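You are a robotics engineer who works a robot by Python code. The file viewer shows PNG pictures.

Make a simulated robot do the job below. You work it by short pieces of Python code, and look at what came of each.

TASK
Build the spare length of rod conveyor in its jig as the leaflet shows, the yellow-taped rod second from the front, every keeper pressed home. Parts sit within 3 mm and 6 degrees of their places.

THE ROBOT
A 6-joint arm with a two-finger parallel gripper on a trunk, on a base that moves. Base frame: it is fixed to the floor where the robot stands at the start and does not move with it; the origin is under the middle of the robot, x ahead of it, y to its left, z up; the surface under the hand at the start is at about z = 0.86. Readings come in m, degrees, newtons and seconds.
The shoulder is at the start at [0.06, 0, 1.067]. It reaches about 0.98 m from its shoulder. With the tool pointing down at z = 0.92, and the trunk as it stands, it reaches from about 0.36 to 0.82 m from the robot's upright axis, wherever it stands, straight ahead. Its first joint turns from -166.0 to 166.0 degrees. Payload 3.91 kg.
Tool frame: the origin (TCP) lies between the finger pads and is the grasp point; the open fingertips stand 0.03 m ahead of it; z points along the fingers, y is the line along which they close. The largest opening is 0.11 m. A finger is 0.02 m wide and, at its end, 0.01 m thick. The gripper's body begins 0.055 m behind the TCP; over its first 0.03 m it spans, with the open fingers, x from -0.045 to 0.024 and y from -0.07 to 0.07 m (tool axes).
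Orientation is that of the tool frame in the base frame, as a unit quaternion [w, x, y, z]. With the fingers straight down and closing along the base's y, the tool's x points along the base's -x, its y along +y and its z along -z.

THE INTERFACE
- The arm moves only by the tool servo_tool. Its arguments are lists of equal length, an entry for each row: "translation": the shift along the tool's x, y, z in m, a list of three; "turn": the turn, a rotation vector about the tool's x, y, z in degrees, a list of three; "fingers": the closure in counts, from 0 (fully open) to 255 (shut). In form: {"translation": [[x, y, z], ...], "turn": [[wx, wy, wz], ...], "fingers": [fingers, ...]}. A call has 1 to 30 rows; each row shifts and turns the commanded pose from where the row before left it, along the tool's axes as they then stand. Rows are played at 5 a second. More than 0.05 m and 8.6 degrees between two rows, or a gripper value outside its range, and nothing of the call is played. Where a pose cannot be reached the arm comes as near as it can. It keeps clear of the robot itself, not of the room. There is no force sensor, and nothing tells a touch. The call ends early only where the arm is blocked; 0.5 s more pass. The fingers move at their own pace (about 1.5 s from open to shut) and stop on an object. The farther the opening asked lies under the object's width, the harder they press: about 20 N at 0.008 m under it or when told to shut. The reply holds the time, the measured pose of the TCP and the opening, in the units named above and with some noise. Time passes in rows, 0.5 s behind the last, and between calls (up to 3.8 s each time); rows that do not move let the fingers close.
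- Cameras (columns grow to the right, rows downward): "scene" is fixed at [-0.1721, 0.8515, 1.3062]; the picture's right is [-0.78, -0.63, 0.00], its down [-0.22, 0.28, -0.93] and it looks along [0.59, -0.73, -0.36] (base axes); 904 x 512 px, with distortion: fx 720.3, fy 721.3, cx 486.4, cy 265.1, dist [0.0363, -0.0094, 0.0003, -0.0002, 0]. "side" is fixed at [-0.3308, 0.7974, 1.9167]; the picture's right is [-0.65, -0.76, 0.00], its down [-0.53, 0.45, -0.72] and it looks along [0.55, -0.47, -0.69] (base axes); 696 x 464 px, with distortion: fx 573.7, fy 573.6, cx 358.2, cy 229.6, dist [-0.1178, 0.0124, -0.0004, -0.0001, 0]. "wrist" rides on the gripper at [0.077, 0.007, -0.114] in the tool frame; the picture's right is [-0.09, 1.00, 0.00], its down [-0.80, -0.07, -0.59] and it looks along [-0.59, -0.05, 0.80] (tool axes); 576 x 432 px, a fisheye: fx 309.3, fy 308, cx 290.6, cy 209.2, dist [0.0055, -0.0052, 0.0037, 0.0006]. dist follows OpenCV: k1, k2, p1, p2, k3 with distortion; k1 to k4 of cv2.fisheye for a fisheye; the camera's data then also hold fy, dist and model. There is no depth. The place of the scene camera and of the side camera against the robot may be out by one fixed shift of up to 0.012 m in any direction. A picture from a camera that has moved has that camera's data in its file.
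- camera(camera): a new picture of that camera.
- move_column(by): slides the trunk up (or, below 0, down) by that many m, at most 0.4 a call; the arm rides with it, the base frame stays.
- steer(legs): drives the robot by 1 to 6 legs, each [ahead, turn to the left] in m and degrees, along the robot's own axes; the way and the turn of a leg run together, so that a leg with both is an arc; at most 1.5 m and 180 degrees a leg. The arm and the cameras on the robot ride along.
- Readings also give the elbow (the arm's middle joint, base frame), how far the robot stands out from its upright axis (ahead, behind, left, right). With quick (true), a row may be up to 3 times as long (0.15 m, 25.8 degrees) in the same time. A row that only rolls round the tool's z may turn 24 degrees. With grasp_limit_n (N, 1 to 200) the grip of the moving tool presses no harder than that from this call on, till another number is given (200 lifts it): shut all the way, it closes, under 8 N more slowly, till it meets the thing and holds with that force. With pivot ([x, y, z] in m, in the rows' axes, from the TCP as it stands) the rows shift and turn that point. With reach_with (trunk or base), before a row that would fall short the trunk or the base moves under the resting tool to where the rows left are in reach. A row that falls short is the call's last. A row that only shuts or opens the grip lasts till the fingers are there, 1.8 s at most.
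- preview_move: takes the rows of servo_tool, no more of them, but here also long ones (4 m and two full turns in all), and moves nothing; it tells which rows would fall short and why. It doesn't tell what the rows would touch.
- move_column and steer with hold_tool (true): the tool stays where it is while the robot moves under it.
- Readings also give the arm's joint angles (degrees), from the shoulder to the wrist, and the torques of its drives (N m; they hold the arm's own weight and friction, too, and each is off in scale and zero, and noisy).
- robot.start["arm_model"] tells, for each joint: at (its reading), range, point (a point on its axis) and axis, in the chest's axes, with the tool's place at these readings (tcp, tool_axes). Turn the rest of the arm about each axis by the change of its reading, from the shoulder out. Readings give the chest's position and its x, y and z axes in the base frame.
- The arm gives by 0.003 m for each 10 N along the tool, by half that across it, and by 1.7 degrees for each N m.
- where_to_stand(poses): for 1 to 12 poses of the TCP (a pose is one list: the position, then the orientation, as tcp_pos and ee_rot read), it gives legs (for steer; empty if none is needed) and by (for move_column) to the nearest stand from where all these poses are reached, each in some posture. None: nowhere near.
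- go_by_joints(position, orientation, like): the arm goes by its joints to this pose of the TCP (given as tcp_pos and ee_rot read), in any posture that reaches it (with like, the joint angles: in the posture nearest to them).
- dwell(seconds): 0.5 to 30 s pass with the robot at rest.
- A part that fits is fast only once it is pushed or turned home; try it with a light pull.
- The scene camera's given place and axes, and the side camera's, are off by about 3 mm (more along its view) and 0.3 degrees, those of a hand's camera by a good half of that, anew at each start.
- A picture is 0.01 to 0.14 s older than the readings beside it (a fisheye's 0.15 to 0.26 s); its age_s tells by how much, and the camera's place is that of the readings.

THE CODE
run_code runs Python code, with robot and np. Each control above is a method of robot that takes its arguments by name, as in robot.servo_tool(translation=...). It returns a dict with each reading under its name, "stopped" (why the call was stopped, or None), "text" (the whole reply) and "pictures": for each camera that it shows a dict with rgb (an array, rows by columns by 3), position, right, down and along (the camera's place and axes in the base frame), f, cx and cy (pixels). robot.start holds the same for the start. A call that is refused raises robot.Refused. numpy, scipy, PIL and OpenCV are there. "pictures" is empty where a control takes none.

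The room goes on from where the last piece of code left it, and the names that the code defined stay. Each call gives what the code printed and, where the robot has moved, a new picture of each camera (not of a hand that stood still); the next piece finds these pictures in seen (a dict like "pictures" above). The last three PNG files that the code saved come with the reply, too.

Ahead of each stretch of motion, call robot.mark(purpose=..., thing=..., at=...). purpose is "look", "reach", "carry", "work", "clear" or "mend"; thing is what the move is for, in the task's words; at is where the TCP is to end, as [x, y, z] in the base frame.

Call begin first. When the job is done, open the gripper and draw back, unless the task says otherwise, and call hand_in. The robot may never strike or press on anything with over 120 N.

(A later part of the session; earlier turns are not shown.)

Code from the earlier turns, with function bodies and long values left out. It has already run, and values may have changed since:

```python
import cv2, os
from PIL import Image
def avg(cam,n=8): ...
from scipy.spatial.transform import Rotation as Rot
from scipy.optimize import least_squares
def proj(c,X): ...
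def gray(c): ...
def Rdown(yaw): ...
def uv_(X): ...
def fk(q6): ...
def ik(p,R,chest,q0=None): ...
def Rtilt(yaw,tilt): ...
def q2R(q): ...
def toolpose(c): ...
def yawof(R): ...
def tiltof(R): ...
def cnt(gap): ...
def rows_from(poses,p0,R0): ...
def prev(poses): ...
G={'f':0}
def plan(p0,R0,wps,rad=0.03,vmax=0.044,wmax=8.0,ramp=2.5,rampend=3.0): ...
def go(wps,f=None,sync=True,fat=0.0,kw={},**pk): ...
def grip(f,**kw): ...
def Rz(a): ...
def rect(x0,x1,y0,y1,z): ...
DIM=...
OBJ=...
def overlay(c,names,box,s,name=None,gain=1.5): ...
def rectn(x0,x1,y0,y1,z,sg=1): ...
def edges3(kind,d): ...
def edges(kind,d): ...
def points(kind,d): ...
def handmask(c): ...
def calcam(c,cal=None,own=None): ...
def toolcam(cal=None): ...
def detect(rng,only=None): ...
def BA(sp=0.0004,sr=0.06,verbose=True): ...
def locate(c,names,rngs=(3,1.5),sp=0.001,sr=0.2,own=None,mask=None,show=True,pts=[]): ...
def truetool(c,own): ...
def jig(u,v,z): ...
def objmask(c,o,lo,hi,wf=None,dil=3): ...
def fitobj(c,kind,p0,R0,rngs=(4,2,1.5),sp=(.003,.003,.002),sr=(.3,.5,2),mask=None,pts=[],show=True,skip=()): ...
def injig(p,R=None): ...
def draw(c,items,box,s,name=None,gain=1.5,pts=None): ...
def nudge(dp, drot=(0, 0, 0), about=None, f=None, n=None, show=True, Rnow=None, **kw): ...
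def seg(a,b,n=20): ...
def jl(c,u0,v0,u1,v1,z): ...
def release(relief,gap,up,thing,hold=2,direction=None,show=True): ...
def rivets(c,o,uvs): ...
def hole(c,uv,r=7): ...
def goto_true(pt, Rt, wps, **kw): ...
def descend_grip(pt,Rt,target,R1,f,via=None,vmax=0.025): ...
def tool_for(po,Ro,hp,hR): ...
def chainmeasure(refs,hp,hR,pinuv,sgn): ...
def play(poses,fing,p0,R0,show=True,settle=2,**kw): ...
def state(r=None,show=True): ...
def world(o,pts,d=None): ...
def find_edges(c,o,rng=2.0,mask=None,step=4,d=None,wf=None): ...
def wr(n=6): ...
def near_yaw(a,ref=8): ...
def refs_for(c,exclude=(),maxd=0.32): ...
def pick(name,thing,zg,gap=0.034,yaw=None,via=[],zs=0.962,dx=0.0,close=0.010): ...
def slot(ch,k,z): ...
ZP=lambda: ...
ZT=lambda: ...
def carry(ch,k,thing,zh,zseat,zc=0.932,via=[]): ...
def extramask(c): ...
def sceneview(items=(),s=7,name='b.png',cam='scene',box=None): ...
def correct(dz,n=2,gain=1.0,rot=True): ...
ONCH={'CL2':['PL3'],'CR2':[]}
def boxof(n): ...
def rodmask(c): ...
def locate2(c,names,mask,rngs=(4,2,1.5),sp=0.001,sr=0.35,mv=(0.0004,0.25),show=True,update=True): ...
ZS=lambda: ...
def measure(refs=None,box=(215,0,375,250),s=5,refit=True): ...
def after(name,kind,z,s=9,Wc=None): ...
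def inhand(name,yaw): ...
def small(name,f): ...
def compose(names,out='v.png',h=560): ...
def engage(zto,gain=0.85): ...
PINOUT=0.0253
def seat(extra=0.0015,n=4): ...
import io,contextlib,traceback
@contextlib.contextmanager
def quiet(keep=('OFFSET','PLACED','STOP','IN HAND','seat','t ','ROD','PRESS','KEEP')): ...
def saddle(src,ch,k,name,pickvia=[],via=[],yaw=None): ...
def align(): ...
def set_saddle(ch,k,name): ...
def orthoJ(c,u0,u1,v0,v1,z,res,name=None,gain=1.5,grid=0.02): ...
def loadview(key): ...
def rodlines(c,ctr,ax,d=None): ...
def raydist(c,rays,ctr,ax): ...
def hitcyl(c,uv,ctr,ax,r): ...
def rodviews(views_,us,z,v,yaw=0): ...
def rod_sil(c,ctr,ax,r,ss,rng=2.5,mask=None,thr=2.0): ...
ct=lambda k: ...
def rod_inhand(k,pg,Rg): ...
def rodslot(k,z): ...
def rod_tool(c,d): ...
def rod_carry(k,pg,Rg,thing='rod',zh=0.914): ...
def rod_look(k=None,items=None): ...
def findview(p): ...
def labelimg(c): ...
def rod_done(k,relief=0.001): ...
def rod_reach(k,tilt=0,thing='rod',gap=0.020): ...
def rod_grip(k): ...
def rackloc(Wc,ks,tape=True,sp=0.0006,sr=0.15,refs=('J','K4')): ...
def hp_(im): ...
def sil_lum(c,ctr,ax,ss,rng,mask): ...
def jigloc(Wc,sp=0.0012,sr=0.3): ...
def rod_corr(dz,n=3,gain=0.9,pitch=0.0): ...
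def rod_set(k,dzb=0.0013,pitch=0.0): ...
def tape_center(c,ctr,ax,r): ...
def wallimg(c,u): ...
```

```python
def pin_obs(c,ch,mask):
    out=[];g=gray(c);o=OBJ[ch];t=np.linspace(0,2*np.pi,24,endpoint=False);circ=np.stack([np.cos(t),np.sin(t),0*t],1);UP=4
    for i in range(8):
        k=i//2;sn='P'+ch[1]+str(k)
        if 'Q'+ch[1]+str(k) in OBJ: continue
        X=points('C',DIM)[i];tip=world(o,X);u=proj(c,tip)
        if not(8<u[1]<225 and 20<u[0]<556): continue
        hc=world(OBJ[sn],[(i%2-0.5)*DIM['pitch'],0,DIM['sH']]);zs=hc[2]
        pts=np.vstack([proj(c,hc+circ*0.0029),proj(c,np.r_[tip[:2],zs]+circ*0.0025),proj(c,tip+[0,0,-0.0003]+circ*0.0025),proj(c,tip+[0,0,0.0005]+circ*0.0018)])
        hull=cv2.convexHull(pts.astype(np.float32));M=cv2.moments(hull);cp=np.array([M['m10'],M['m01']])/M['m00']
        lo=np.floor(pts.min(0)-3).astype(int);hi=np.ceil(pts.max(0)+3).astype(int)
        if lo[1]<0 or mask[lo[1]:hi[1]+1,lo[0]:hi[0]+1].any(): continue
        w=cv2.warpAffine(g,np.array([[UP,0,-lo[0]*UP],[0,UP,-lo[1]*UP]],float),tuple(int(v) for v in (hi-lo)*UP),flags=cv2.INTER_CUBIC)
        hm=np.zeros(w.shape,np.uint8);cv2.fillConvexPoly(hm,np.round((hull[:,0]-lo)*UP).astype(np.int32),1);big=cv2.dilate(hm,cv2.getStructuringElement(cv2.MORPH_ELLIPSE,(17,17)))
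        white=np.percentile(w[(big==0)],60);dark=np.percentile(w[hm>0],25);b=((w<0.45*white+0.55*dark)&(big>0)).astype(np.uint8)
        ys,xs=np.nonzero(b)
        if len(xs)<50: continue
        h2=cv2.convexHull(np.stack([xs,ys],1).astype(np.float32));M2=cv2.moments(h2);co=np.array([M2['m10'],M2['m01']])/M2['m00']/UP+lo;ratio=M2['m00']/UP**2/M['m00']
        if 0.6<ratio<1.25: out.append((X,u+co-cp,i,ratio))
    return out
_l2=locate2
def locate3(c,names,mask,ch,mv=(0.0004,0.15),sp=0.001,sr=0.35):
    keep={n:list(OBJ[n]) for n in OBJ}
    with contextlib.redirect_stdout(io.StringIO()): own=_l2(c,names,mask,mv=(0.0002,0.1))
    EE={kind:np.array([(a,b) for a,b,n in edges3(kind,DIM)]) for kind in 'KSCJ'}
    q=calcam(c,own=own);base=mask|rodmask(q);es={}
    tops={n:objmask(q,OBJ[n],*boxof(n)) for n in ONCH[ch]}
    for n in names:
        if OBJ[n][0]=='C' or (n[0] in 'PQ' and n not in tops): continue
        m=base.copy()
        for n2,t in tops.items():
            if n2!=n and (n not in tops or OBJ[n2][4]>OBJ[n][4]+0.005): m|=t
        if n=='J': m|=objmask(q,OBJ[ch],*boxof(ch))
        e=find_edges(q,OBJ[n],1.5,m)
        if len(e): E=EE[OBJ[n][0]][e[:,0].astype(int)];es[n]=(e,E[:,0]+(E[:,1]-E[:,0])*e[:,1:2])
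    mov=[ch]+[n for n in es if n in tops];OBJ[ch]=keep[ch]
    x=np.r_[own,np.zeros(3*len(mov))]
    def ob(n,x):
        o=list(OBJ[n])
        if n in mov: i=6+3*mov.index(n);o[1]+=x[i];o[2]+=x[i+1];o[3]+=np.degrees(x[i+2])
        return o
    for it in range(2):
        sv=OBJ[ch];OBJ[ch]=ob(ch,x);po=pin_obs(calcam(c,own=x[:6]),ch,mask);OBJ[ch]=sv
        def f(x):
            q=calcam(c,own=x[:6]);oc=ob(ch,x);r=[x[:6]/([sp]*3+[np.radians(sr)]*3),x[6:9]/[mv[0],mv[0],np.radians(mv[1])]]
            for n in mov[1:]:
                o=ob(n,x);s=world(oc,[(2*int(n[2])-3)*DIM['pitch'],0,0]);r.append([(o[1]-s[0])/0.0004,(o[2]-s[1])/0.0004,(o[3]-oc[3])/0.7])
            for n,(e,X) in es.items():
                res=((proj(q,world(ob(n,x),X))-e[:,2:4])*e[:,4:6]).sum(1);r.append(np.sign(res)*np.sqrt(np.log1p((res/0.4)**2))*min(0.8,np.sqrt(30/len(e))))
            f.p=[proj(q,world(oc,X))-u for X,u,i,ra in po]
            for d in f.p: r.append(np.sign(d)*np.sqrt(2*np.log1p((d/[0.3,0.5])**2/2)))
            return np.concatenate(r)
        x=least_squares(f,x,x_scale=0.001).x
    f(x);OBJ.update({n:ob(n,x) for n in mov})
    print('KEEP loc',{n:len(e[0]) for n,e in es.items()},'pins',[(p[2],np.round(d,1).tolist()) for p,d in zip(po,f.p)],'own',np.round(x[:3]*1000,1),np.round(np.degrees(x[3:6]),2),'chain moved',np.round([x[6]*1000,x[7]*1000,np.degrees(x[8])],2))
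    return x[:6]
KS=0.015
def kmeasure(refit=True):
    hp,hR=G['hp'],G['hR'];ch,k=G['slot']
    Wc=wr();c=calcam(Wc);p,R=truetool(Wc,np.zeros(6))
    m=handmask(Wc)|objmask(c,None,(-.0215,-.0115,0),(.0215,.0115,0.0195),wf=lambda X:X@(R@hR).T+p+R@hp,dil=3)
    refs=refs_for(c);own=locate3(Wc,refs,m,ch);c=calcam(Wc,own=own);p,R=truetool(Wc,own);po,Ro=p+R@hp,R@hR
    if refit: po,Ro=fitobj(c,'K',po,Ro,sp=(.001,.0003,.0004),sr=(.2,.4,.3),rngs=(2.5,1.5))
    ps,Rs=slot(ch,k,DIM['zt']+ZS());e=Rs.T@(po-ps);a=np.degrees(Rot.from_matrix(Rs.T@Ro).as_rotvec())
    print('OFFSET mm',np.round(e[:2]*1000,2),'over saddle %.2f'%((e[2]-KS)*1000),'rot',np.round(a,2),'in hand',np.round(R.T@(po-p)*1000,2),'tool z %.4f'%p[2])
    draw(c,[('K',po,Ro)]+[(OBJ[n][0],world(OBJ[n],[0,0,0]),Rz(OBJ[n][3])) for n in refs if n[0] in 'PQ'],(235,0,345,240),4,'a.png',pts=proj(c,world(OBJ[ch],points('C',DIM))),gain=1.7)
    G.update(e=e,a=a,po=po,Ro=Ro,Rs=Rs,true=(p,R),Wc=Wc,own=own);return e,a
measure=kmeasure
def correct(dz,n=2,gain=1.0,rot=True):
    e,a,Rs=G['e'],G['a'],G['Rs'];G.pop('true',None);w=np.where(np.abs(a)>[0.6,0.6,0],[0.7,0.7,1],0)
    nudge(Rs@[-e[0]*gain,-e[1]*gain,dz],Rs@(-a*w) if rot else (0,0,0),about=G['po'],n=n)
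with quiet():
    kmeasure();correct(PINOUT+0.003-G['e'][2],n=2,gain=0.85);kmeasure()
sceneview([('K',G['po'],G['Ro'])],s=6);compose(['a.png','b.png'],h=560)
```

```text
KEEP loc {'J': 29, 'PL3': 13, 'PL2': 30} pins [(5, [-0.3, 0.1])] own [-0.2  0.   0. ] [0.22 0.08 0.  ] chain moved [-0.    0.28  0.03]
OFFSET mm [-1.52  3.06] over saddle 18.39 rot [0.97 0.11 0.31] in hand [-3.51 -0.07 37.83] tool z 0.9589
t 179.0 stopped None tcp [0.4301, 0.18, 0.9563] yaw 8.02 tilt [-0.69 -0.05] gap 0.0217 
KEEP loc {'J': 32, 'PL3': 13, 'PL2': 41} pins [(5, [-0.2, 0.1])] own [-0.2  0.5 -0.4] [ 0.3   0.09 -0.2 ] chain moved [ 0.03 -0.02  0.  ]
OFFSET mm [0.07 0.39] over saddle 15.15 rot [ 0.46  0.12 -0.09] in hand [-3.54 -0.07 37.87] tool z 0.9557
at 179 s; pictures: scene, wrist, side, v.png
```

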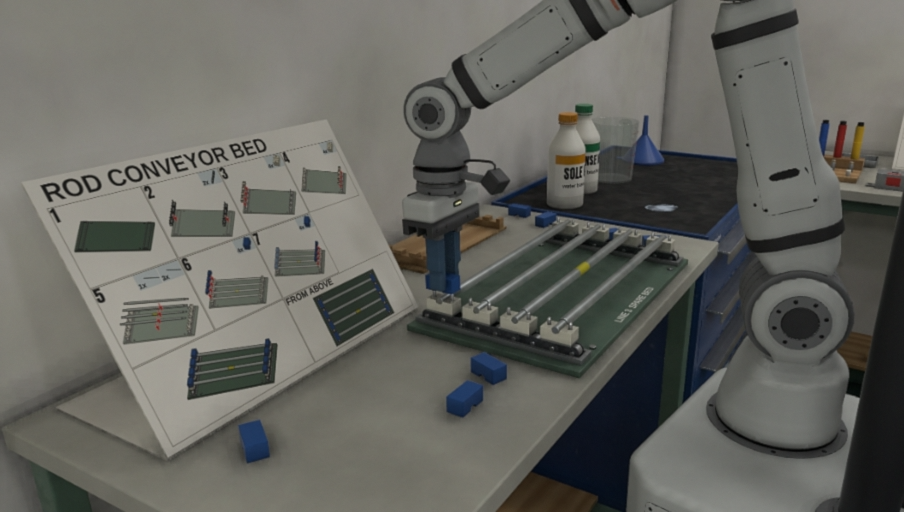

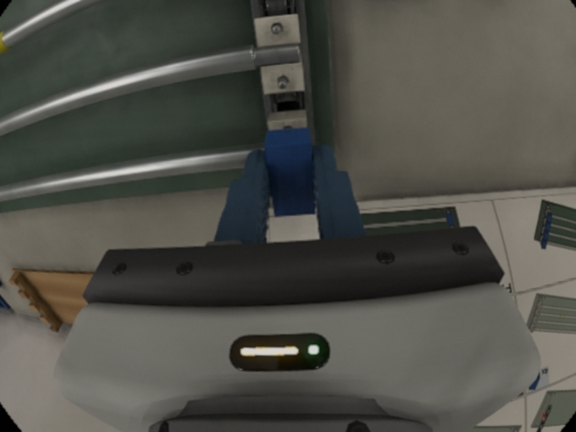

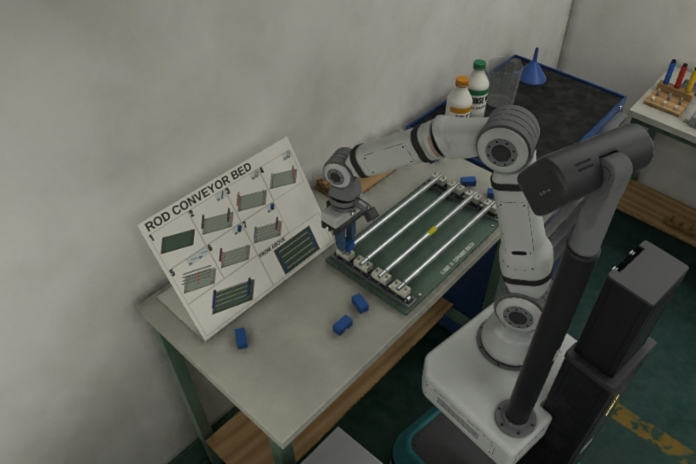

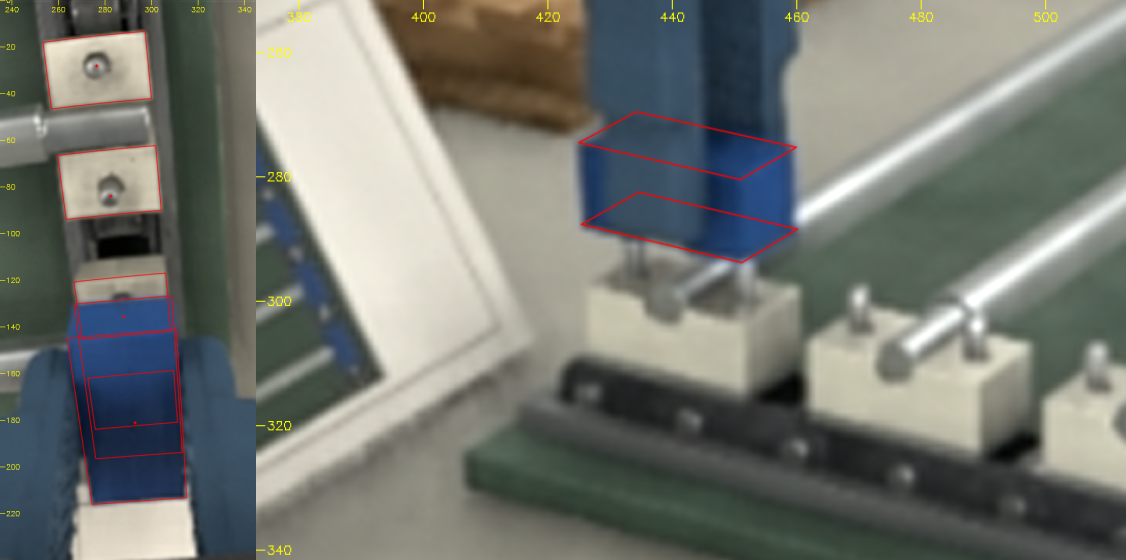

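```python
import inspect
measure();state()
Image.fromarray(G['Wc']['rgb']).resize((1152,864)).save('b.png')
```

```text
KEEP loc {'J': 31, 'PL3': 13, 'PL2': 41} pins [(5, [-0.2, 0.2])] own [-0.2  0.5 -0.4] [ 0.3   0.09 -0.2 ] chain moved [ 0.02 -0.01  0.  ]
fit K n 27 med 0.15 pts [] d [ 0.11  0.05 -0.4 ] [-0.01  0.09  0.01]
OFFSET mm [0.08 0.39] over saddle 15.16 rot [ 0.46  0.11 -0.09] in hand [-3.55 -0.08 37.86] tool z 0.9558
t 179.0 stopped None tcp [0.4301, 0.18, 0.9563] yaw 8.02 tilt [-0.69 -0.05] gap 0.0217 
  q [-24.4, 10.3, 0.0, 113.3, 0.2, 57.1, 16.3] tau [0.26, -10.01, -0.01, -10.43, 0.17, 0.2, -0.62]
at 179 s; pictures: a.png, b.png
```

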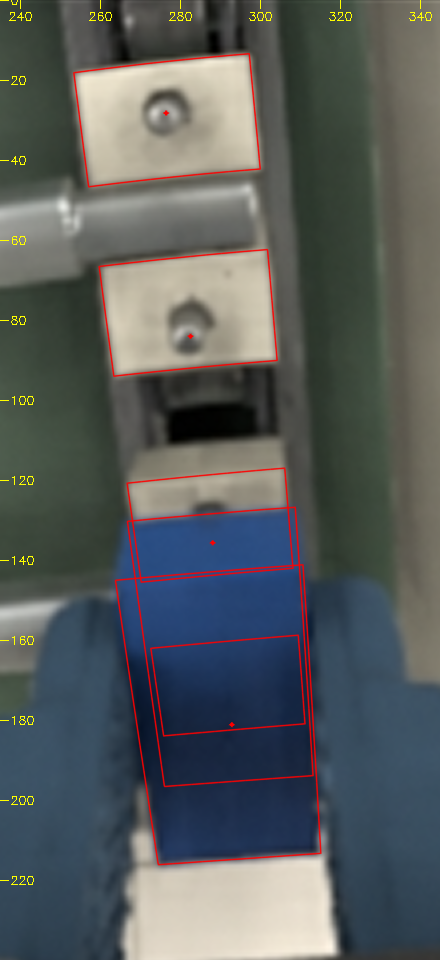

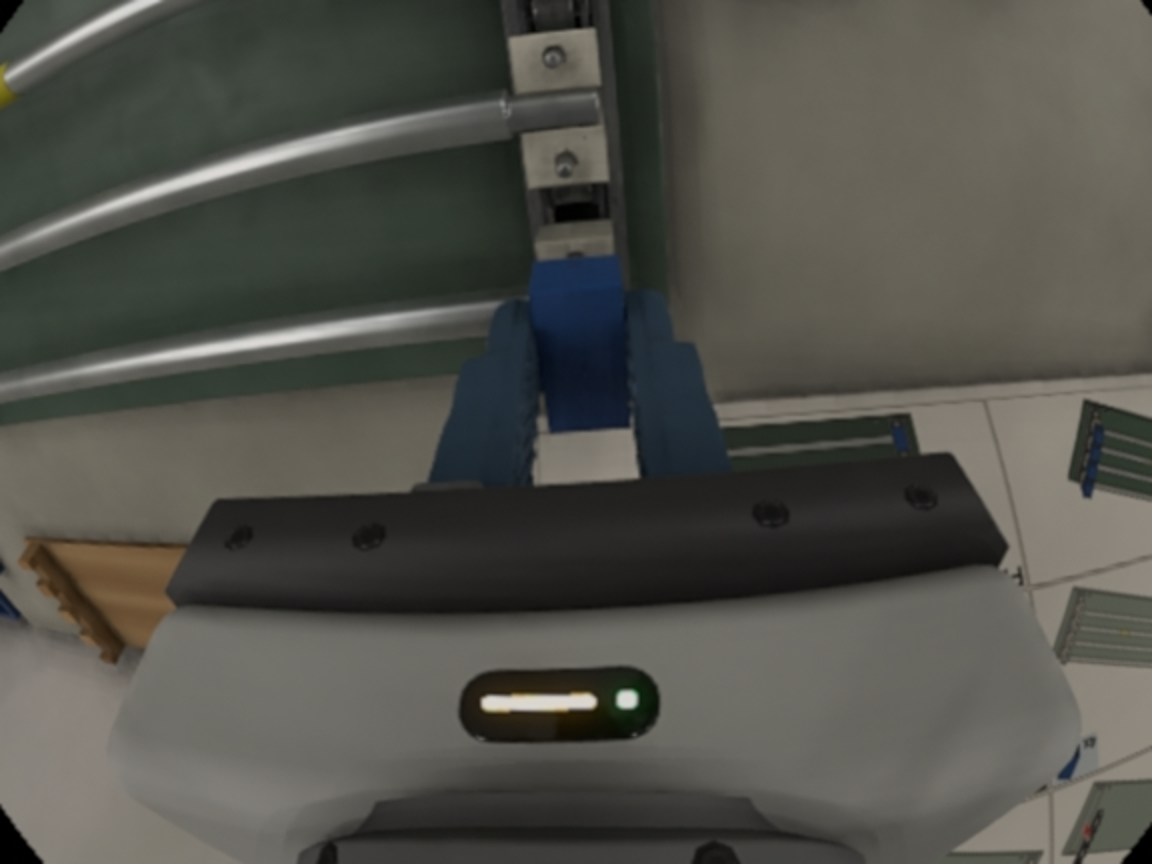

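```python
engage(PINOUT-0.0055)
```

```text
t 180.2 stopped None tcp [0.4289, 0.1799, 0.9467] yaw 8.02 tilt [-0.45 -0.15] gap 0.0217 
  q [-24.3, 10.8, 0.0, 114.4, 0.1, 55.3, 16.2] tau [-0.68, -9.82, 0.22, -8.65, 0.3, 0.71, -0.6]
  rows 6 err mm [-0.8  -0.61  1.31] deg [-0.39 -0.32  0.1 ]
KEEP loc {'J': 33, 'PL3': 9, 'PL2': 43} pins [(5, [-0.1, 0.1])] own [ 0.5  0.1 -1. ] [ 0.13 -0.12  0.04] chain moved [-0.09  0.06  0.01]
fit K n 27 med 0.14 pts [] d [ 0.15  0.02 -0.42] [-0.    0.1   0.02]
OFFSET mm [ 0.27 -0.47] over saddle 5.24 rot [ 0.18 -0.27  0.13] in hand [-3.58 -0.11 37.88] tool z 0.9458
at 180 s; pictures: scene, wrist, side, a.png
```

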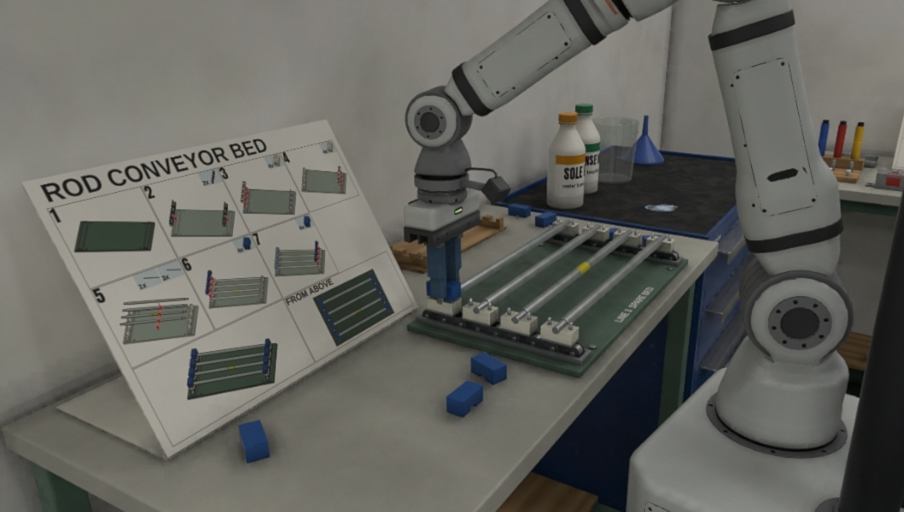

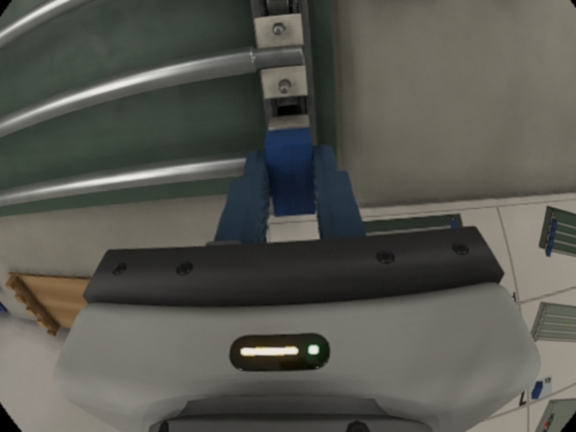

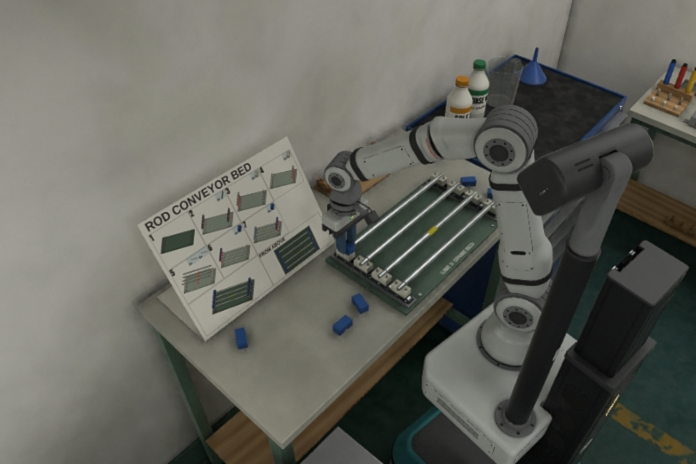

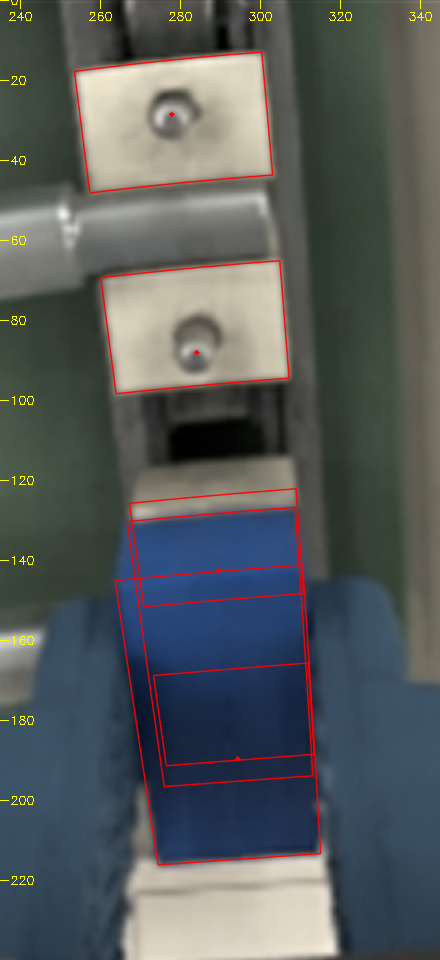

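```python
def tau(): return np.array(G['r']['joint torques'])
def kpress(extra,n=4):
    e,Rs=G['e'],G['Rs'];p,R=G.pop('true')
    robot.mark(purpose='work',thing='keeper',at=[float(x) for x in p-[0,0,e[2]-KS]])
    nudge(Rs@[-e[0]*0.4,-e[1]*0.4,-(e[2]-KS)-extra],n=n)
kpress(0.006,n=4);measure();sceneview([('K',G['po'],G['Ro'])],s=9)
```

```text
t 181.5 stopped None tcp [0.4293, 0.1797, 0.9433] yaw 8.02 tilt [-0.2  -0.36] gap 0.0217 
  q [-24.4, 11.1, 0.0, 114.6, -0.2, 54.7, 16.5] tau [0.47, -3.44, 0.16, -2.5, -0.04, 0.64, -0.5]
  rows 6 err mm [ 0.53 -0.37  7.84] deg [-0.21 -0.24  0.  ]
KEEP loc {'J': 31, 'PL3': 9, 'PL2': 31} pins [(5, [-0.1, 0.1])] own [ 0.1  0.3 -0.6] [ 0.18 -0.06 -0.01] chain moved [-0.03  0.05  0.02]
fit K n 27 med 0.18 pts [] d [ 0.22  0.01 -0.47] [ 0.    0.11 -0.02]
OFFSET mm [ 0.41 -0.64] over saddle 2.20 rot [-0.01 -0.43  0.05] in hand [-3.65 -0.12 37.94] tool z 0.9428
at 182 s; pictures: scene, wrist, side, a.png, b.png
```

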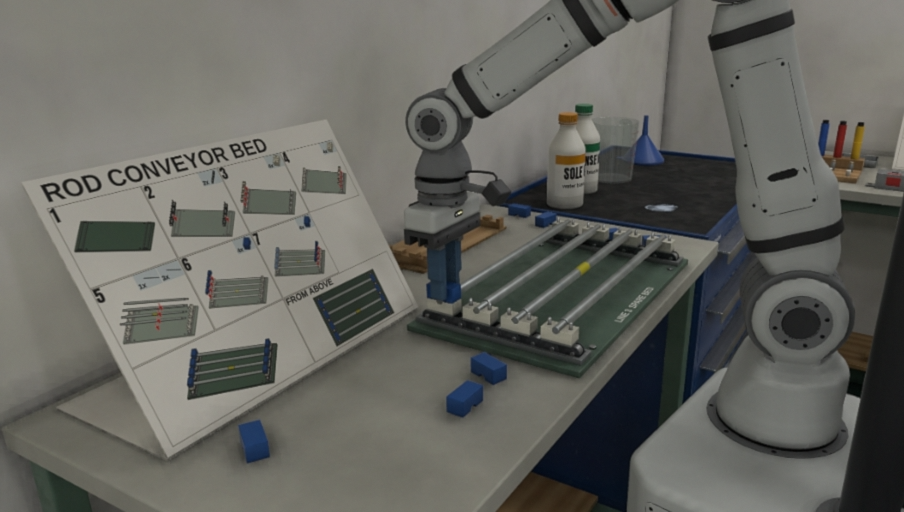

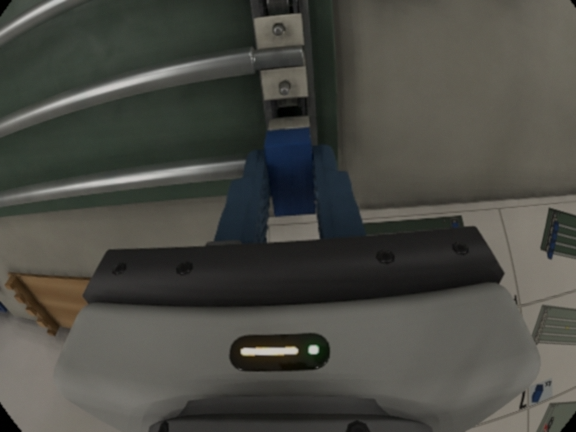

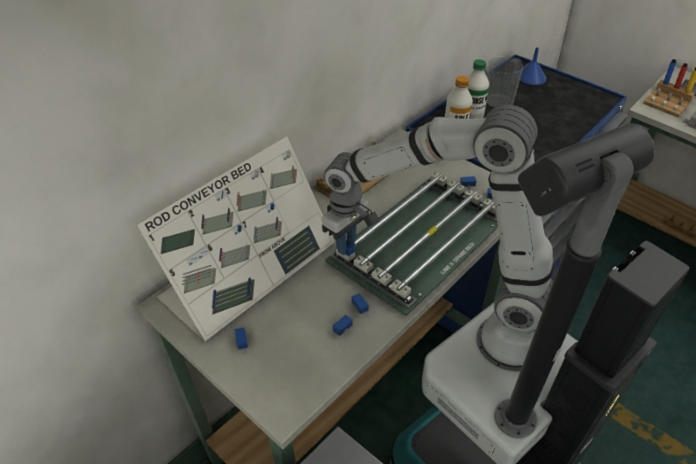

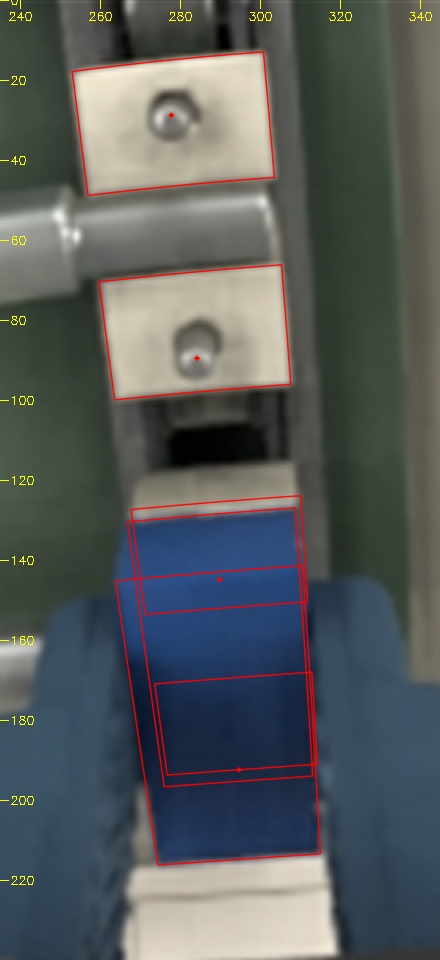

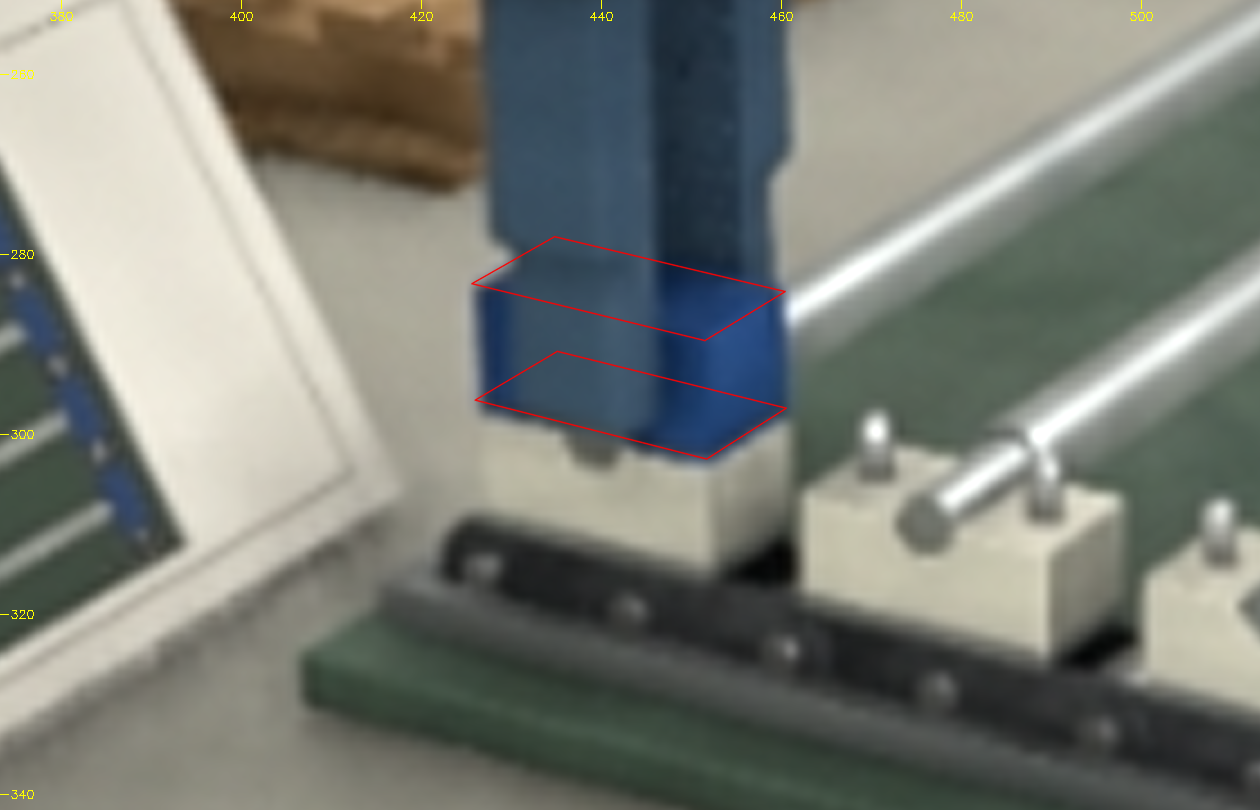

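```python
G.pop('true',None);nudge([0,0,-0.005],n=2);measure();sceneview([('K',G['po'],G['Ro'])],s=9)
```

```text
t 182.4 stopped None tcp [0.4291, 0.1799, 0.9431] yaw 8.02 tilt [ 0.05 -0.69] gap 0.0218 
  q [-24.7, 11.1, 0.0, 114.6, -0.7, 54.4, 17.0] tau [-0.55, 0.3, 0.25, 2.38, 0.65, 0.48, -0.47]
  rows 4 err mm [-0.2  0.2  4.8] deg [-0.33 -0.25  0.  ]
KEEP loc {'J': 31, 'PL3': 8, 'PL2': 31} pins [(5, [-0.1, 0.1])] own [ 0.2  0.3 -0.5] [ 0.19 -0.07  0.02] chain moved [-0.04  0.04  0.01]
fit K n 27 med 0.21 pts [] d [ 0.22 -0.02 -0.49] [ 0.01  0.12 -0.03]
OFFSET mm [ 0.5  -0.67] over saddle 2.03 rot [-0.34 -0.64  0.05] in hand [-3.66 -0.15 37.95] tool z 0.9427
at 182 s; pictures: scene, wrist, side, a.png, b.png
```

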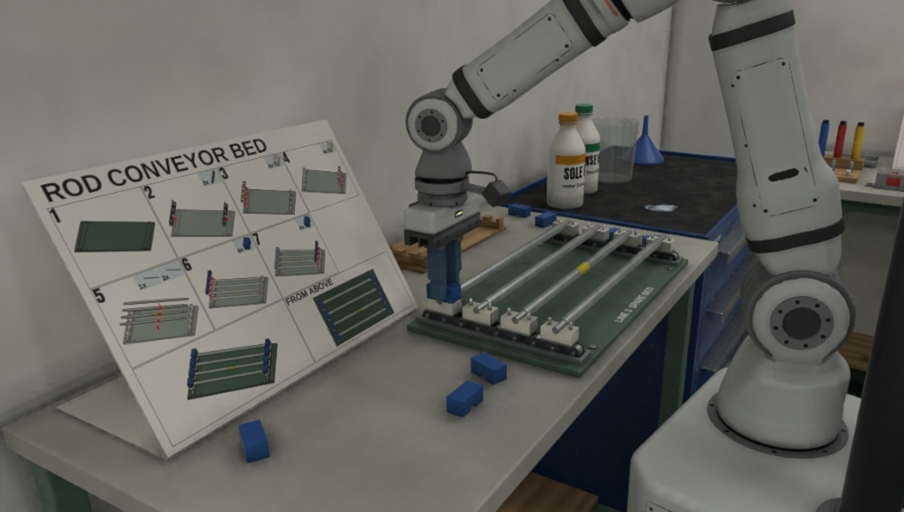

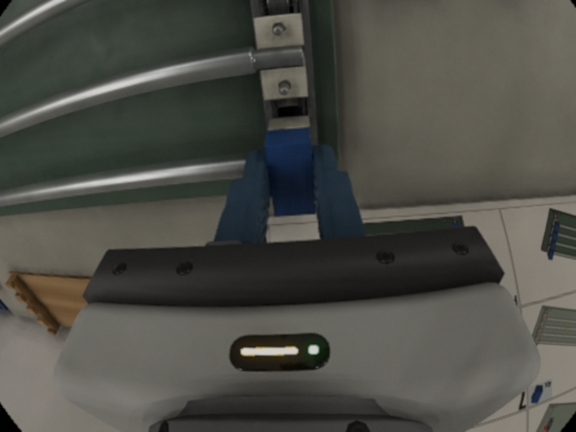

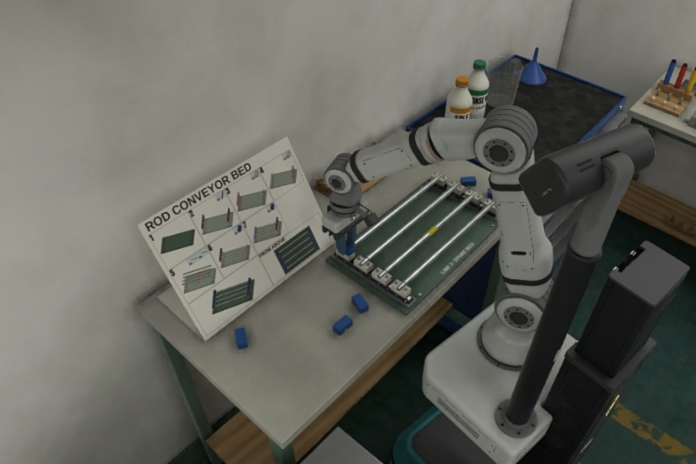

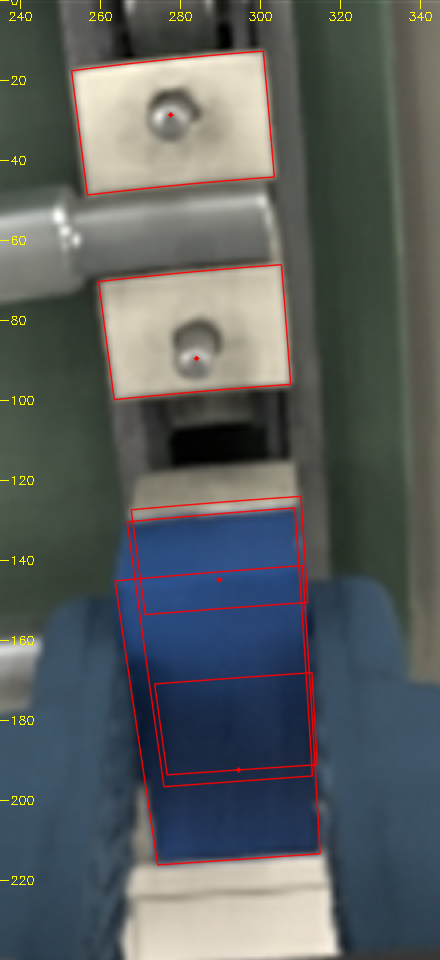

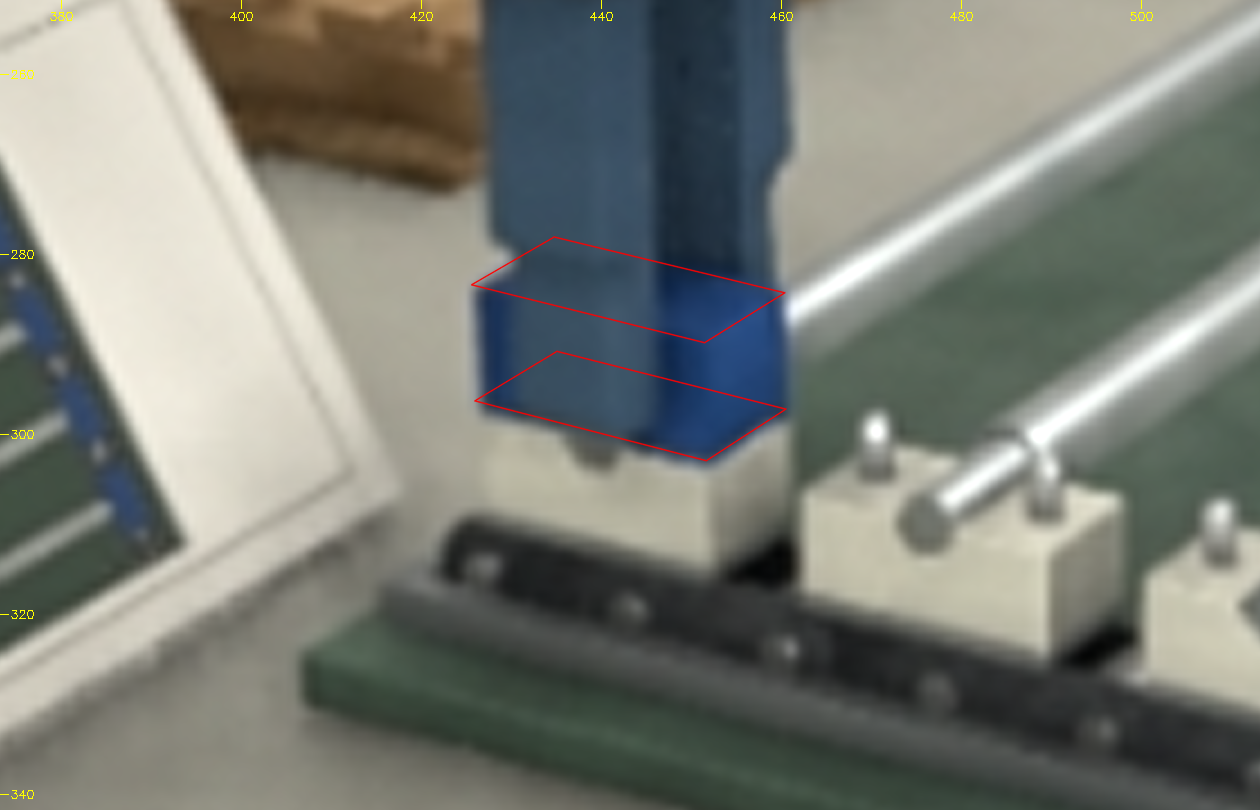

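```python
p,R=state(show=False)
robot.mark(purpose='clear',thing='keeper',at=[float(x) for x in p+[0.003,0,0.020]])
# unload first (the command is about 12.6 mm under the hand), then open and rise
Rc=Rot.from_rotvec(np.radians([0.54,0.49,0])).as_matrix()@R
p0=p-[0,0,0.0126]
poses=[(p0+[0,0,0.007],Rc),(p,Rc),(p,Rc),(p,Rc)]+[(p+np.array([0.003,0.0005,0.020])*t,Rc) for t in (0.25,0.65,1.0)]
fing=[G['f']]+[cnt(0.034)]*6
play(poses,fing,p0,Rc)
after('QL3','K',ZS()+0.015)
```

```text
t 184.3 stopped None tcp [0.4316, 0.1791, 0.9638] yaw 8.14 tilt [-0.77 -0.51] gap 0.0337 
  q [-24.5, 10.0, 0.0, 112.5, -0.2, 58.3, 16.5] tau [-0.1, -9.46, 0.04, -10.86, 0.06, 0.16, -0.57]
  rows 9 err mm [-0.5 -1.3  0.7] deg [-0.37  0.33  0.12]
located {'J': (35, 0.14), 'PL2': (37, 0.08), 'QL3': (36, 0.11)} 
  own [-0.36  1.05 -1.02] [ 0.14  0.28 -0.03] sd [0.7  0.71 0.37] tool [0.4299 0.1798 0.9624] yaw 8.11 tilt [-0.99 -0.34]
  moved {'PL2': [-0.43, -0.09, 0.02], 'QL3': [0.58, -0.6, -0.08]}
fit K n 47 med 0.10 pts [] d [-0.08 -0.03  0.2 ] [0.02 0.03 0.12]
PLACED [ 0.41 -0.71  0.2 ] [0.02 0.03 0.04] chain [0.0001 0.1952] 0.11
at 184 s; pictures: scene, wrist, side, a.png, b.png
```

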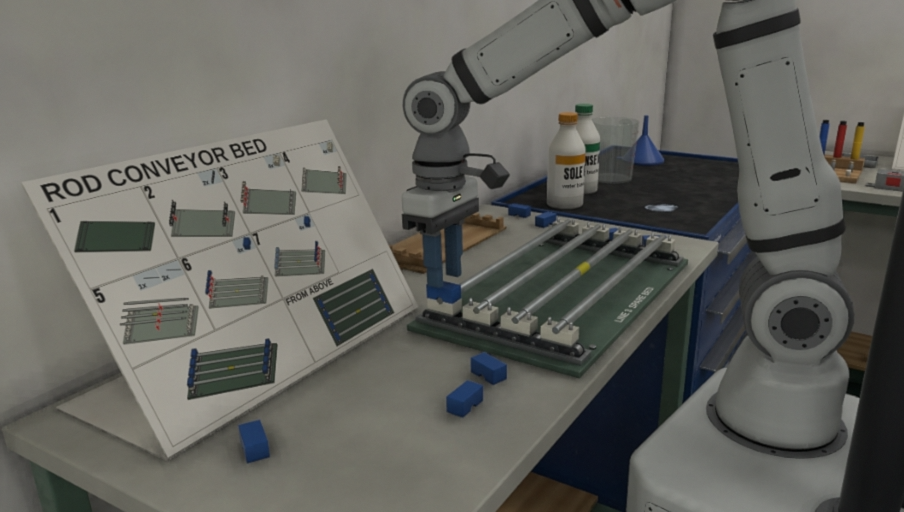

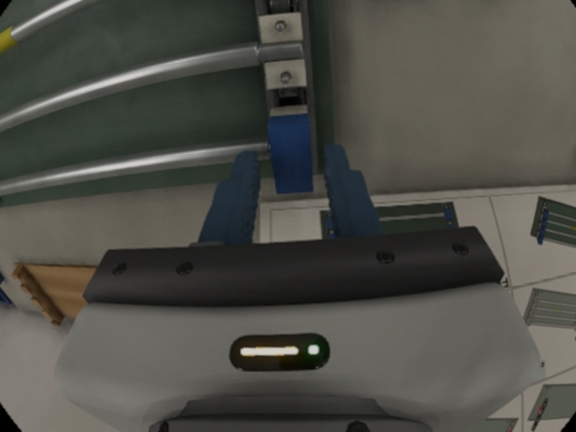

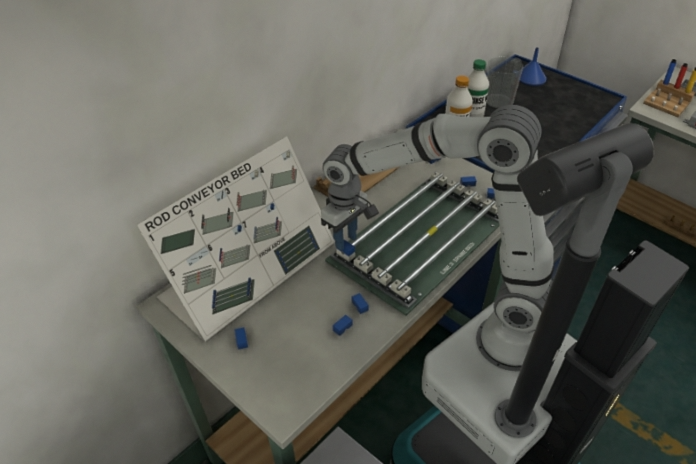

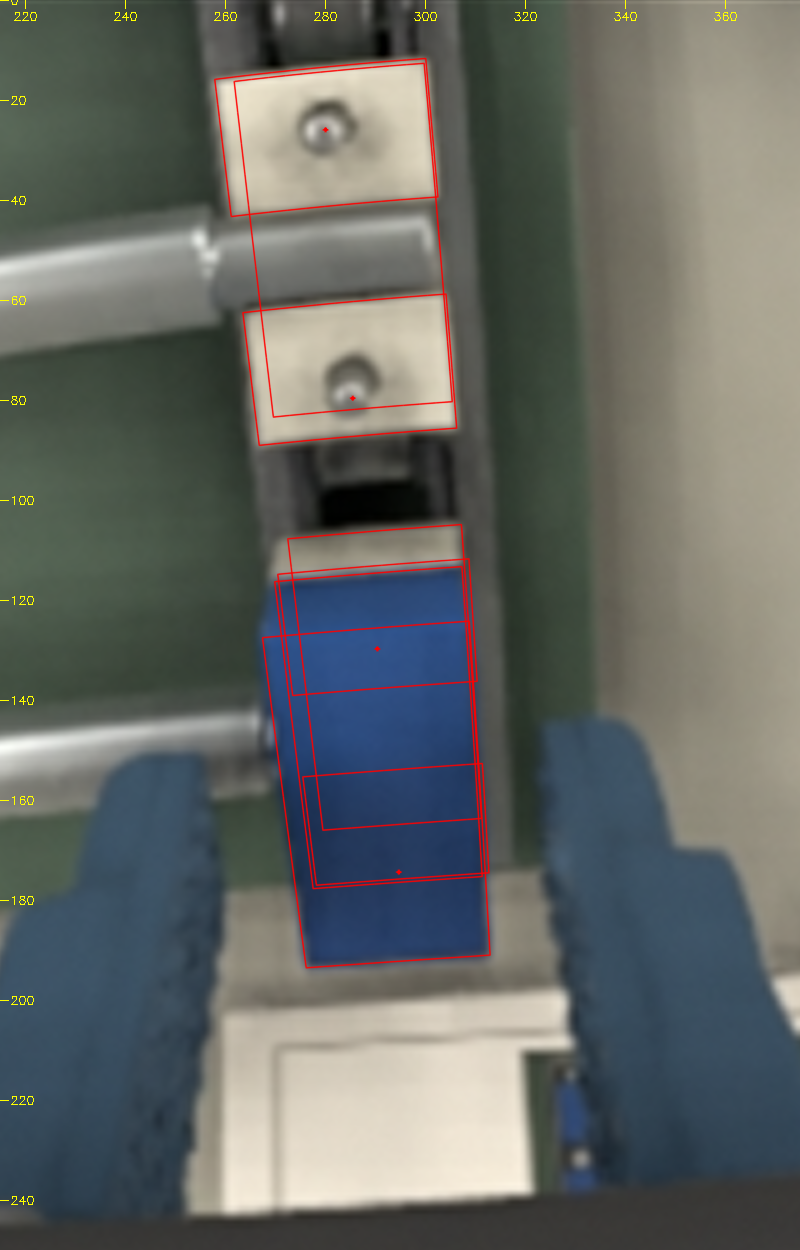

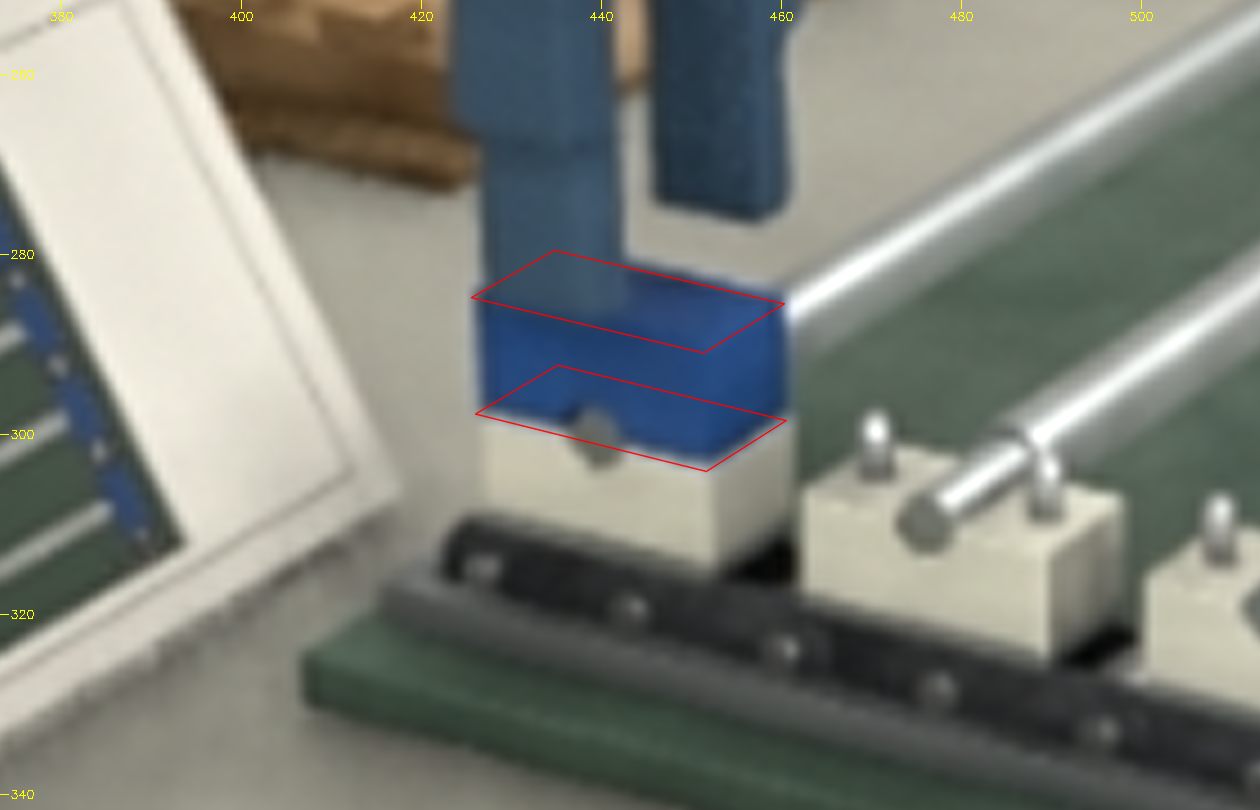

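```python
S_before=avg('scene')
p,R=G.pop('true');ch,k=G['slot'];pk,Rk=slot(ch,k,DIM['zt']+ZS()+KS)
print('keeper home bottom',pk,'tool',p)
RT=Rdown(yawof(R))
tgt=np.r_[pk[:2],pk[2]+0.019+0.030]
robot.mark(purpose='work',thing='keeper',at=[float(x) for x in tgt])
p1=np.r_[pk[:2],p[2]]
poses=[(p+(p1-p)*0.5,RT),(p1,RT),(p1,RT),(p1+[0,0,-0.004],RT),(p1+[0,0,-0.009],RT),(tgt+[0,0,-0.002],RT)]
play(poses,255,p,R)
S1=avg('scene')
def zs(ims,box=(415,265,475,320),s=10):
    out=[np.array(Image.fromarray(np.clip(i['f32'][box[1]:box[3],box[0]:box[2]]*1.5,0,255).astype(np.uint8)).resize(((box[2]-box[0])*s,(box[3]-box[1])*s),Image.BICUBIC)) for i in ims]
    Image.fromarray(np.hstack(out)).save('b.png')
zs([S_before,S1])
```

```text
keeper home bottom [0.4317 0.1806 0.9027] tool [0.4299 0.1798 0.9624]
t 186.0 stopped None tcp [0.4332, 0.1816, 0.9572] yaw 8.15 tilt [0.44 0.26] gap 0.0 
  q [-24.4, 10.3, 0.0, 113.2, 0.0, 56.0, 16.3] tau [0.31, -3.79, 0.3, -2.92, -0.05, 0.5, -0.55]
  rows 8 err mm [0.66 0.36 7.51] deg [ 0.26 -0.44  0.04]
at 186 s; pictures: scene, wrist, side, b.png
```

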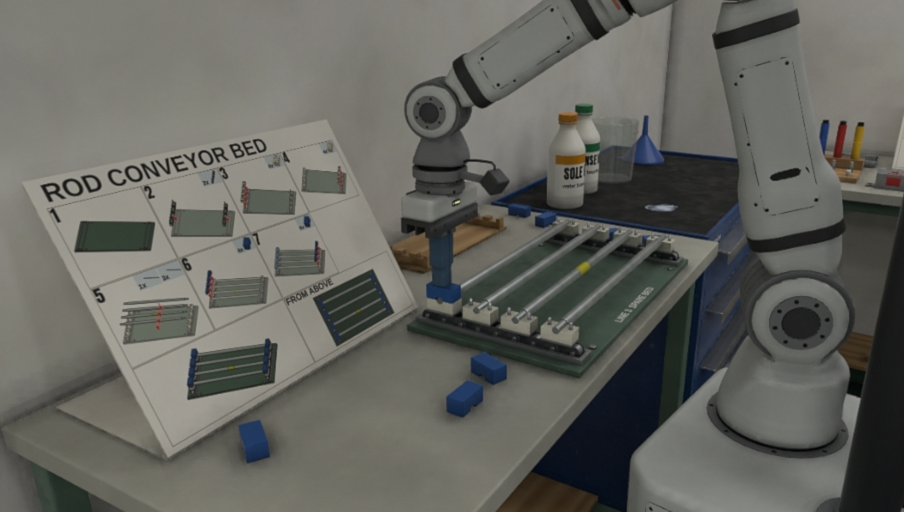

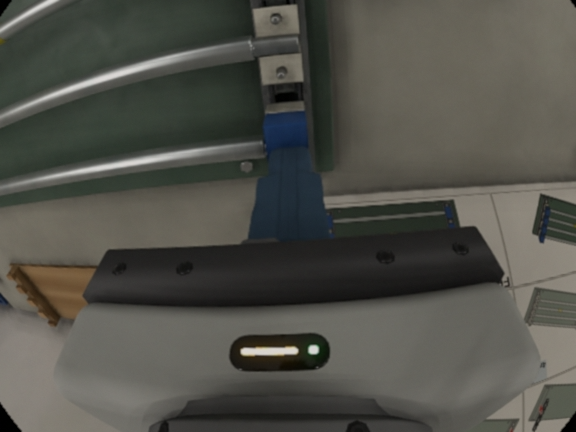

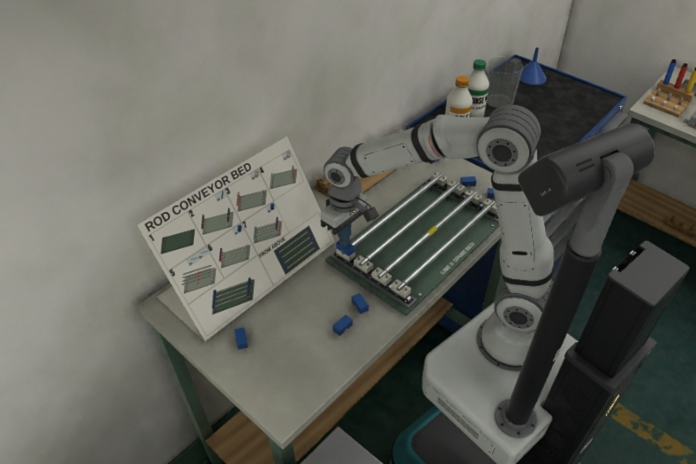

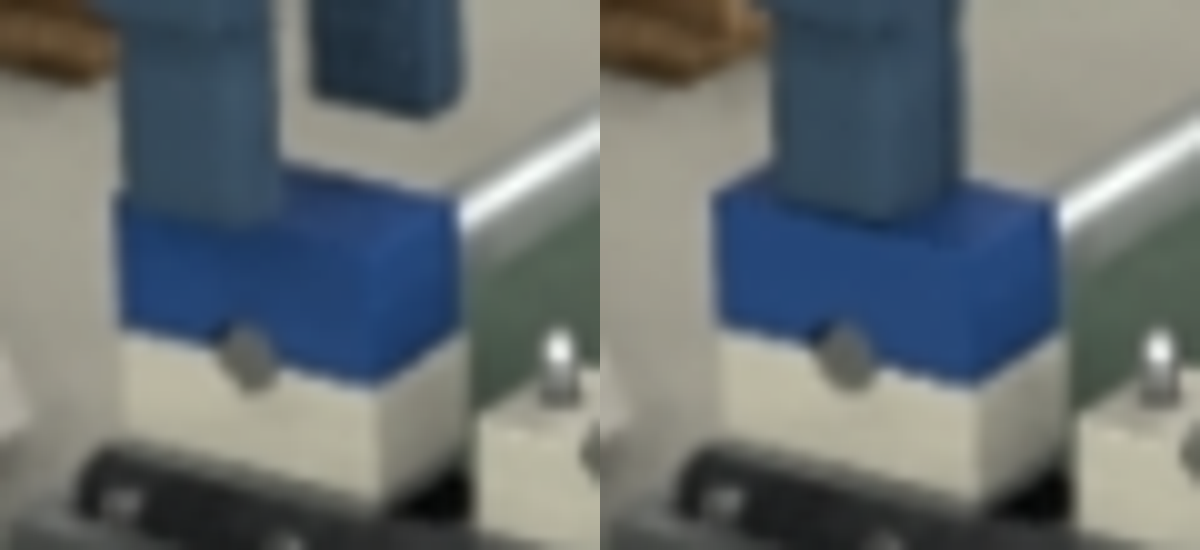

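```python
nudge([0,0,-0.006],n=2);S2=avg('scene');zs([S1,S2])
```

```text
t 186.9 stopped None tcp [0.4332, 0.1816, 0.9572] yaw 8.15 tilt [0.33 0.14] gap 0.0 
  q [-24.4, 10.5, 0.0, 113.0, 0.0, 56.2, 16.3] tau [-0.29, 1.14, 0.34, 1.0, 0.19, 0.06, -0.61]
  rows 4 err mm [0. 0. 6.] deg [-0.12  0.11 -0.  ]
at 187 s; pictures: scene, wrist, side, b.png
```

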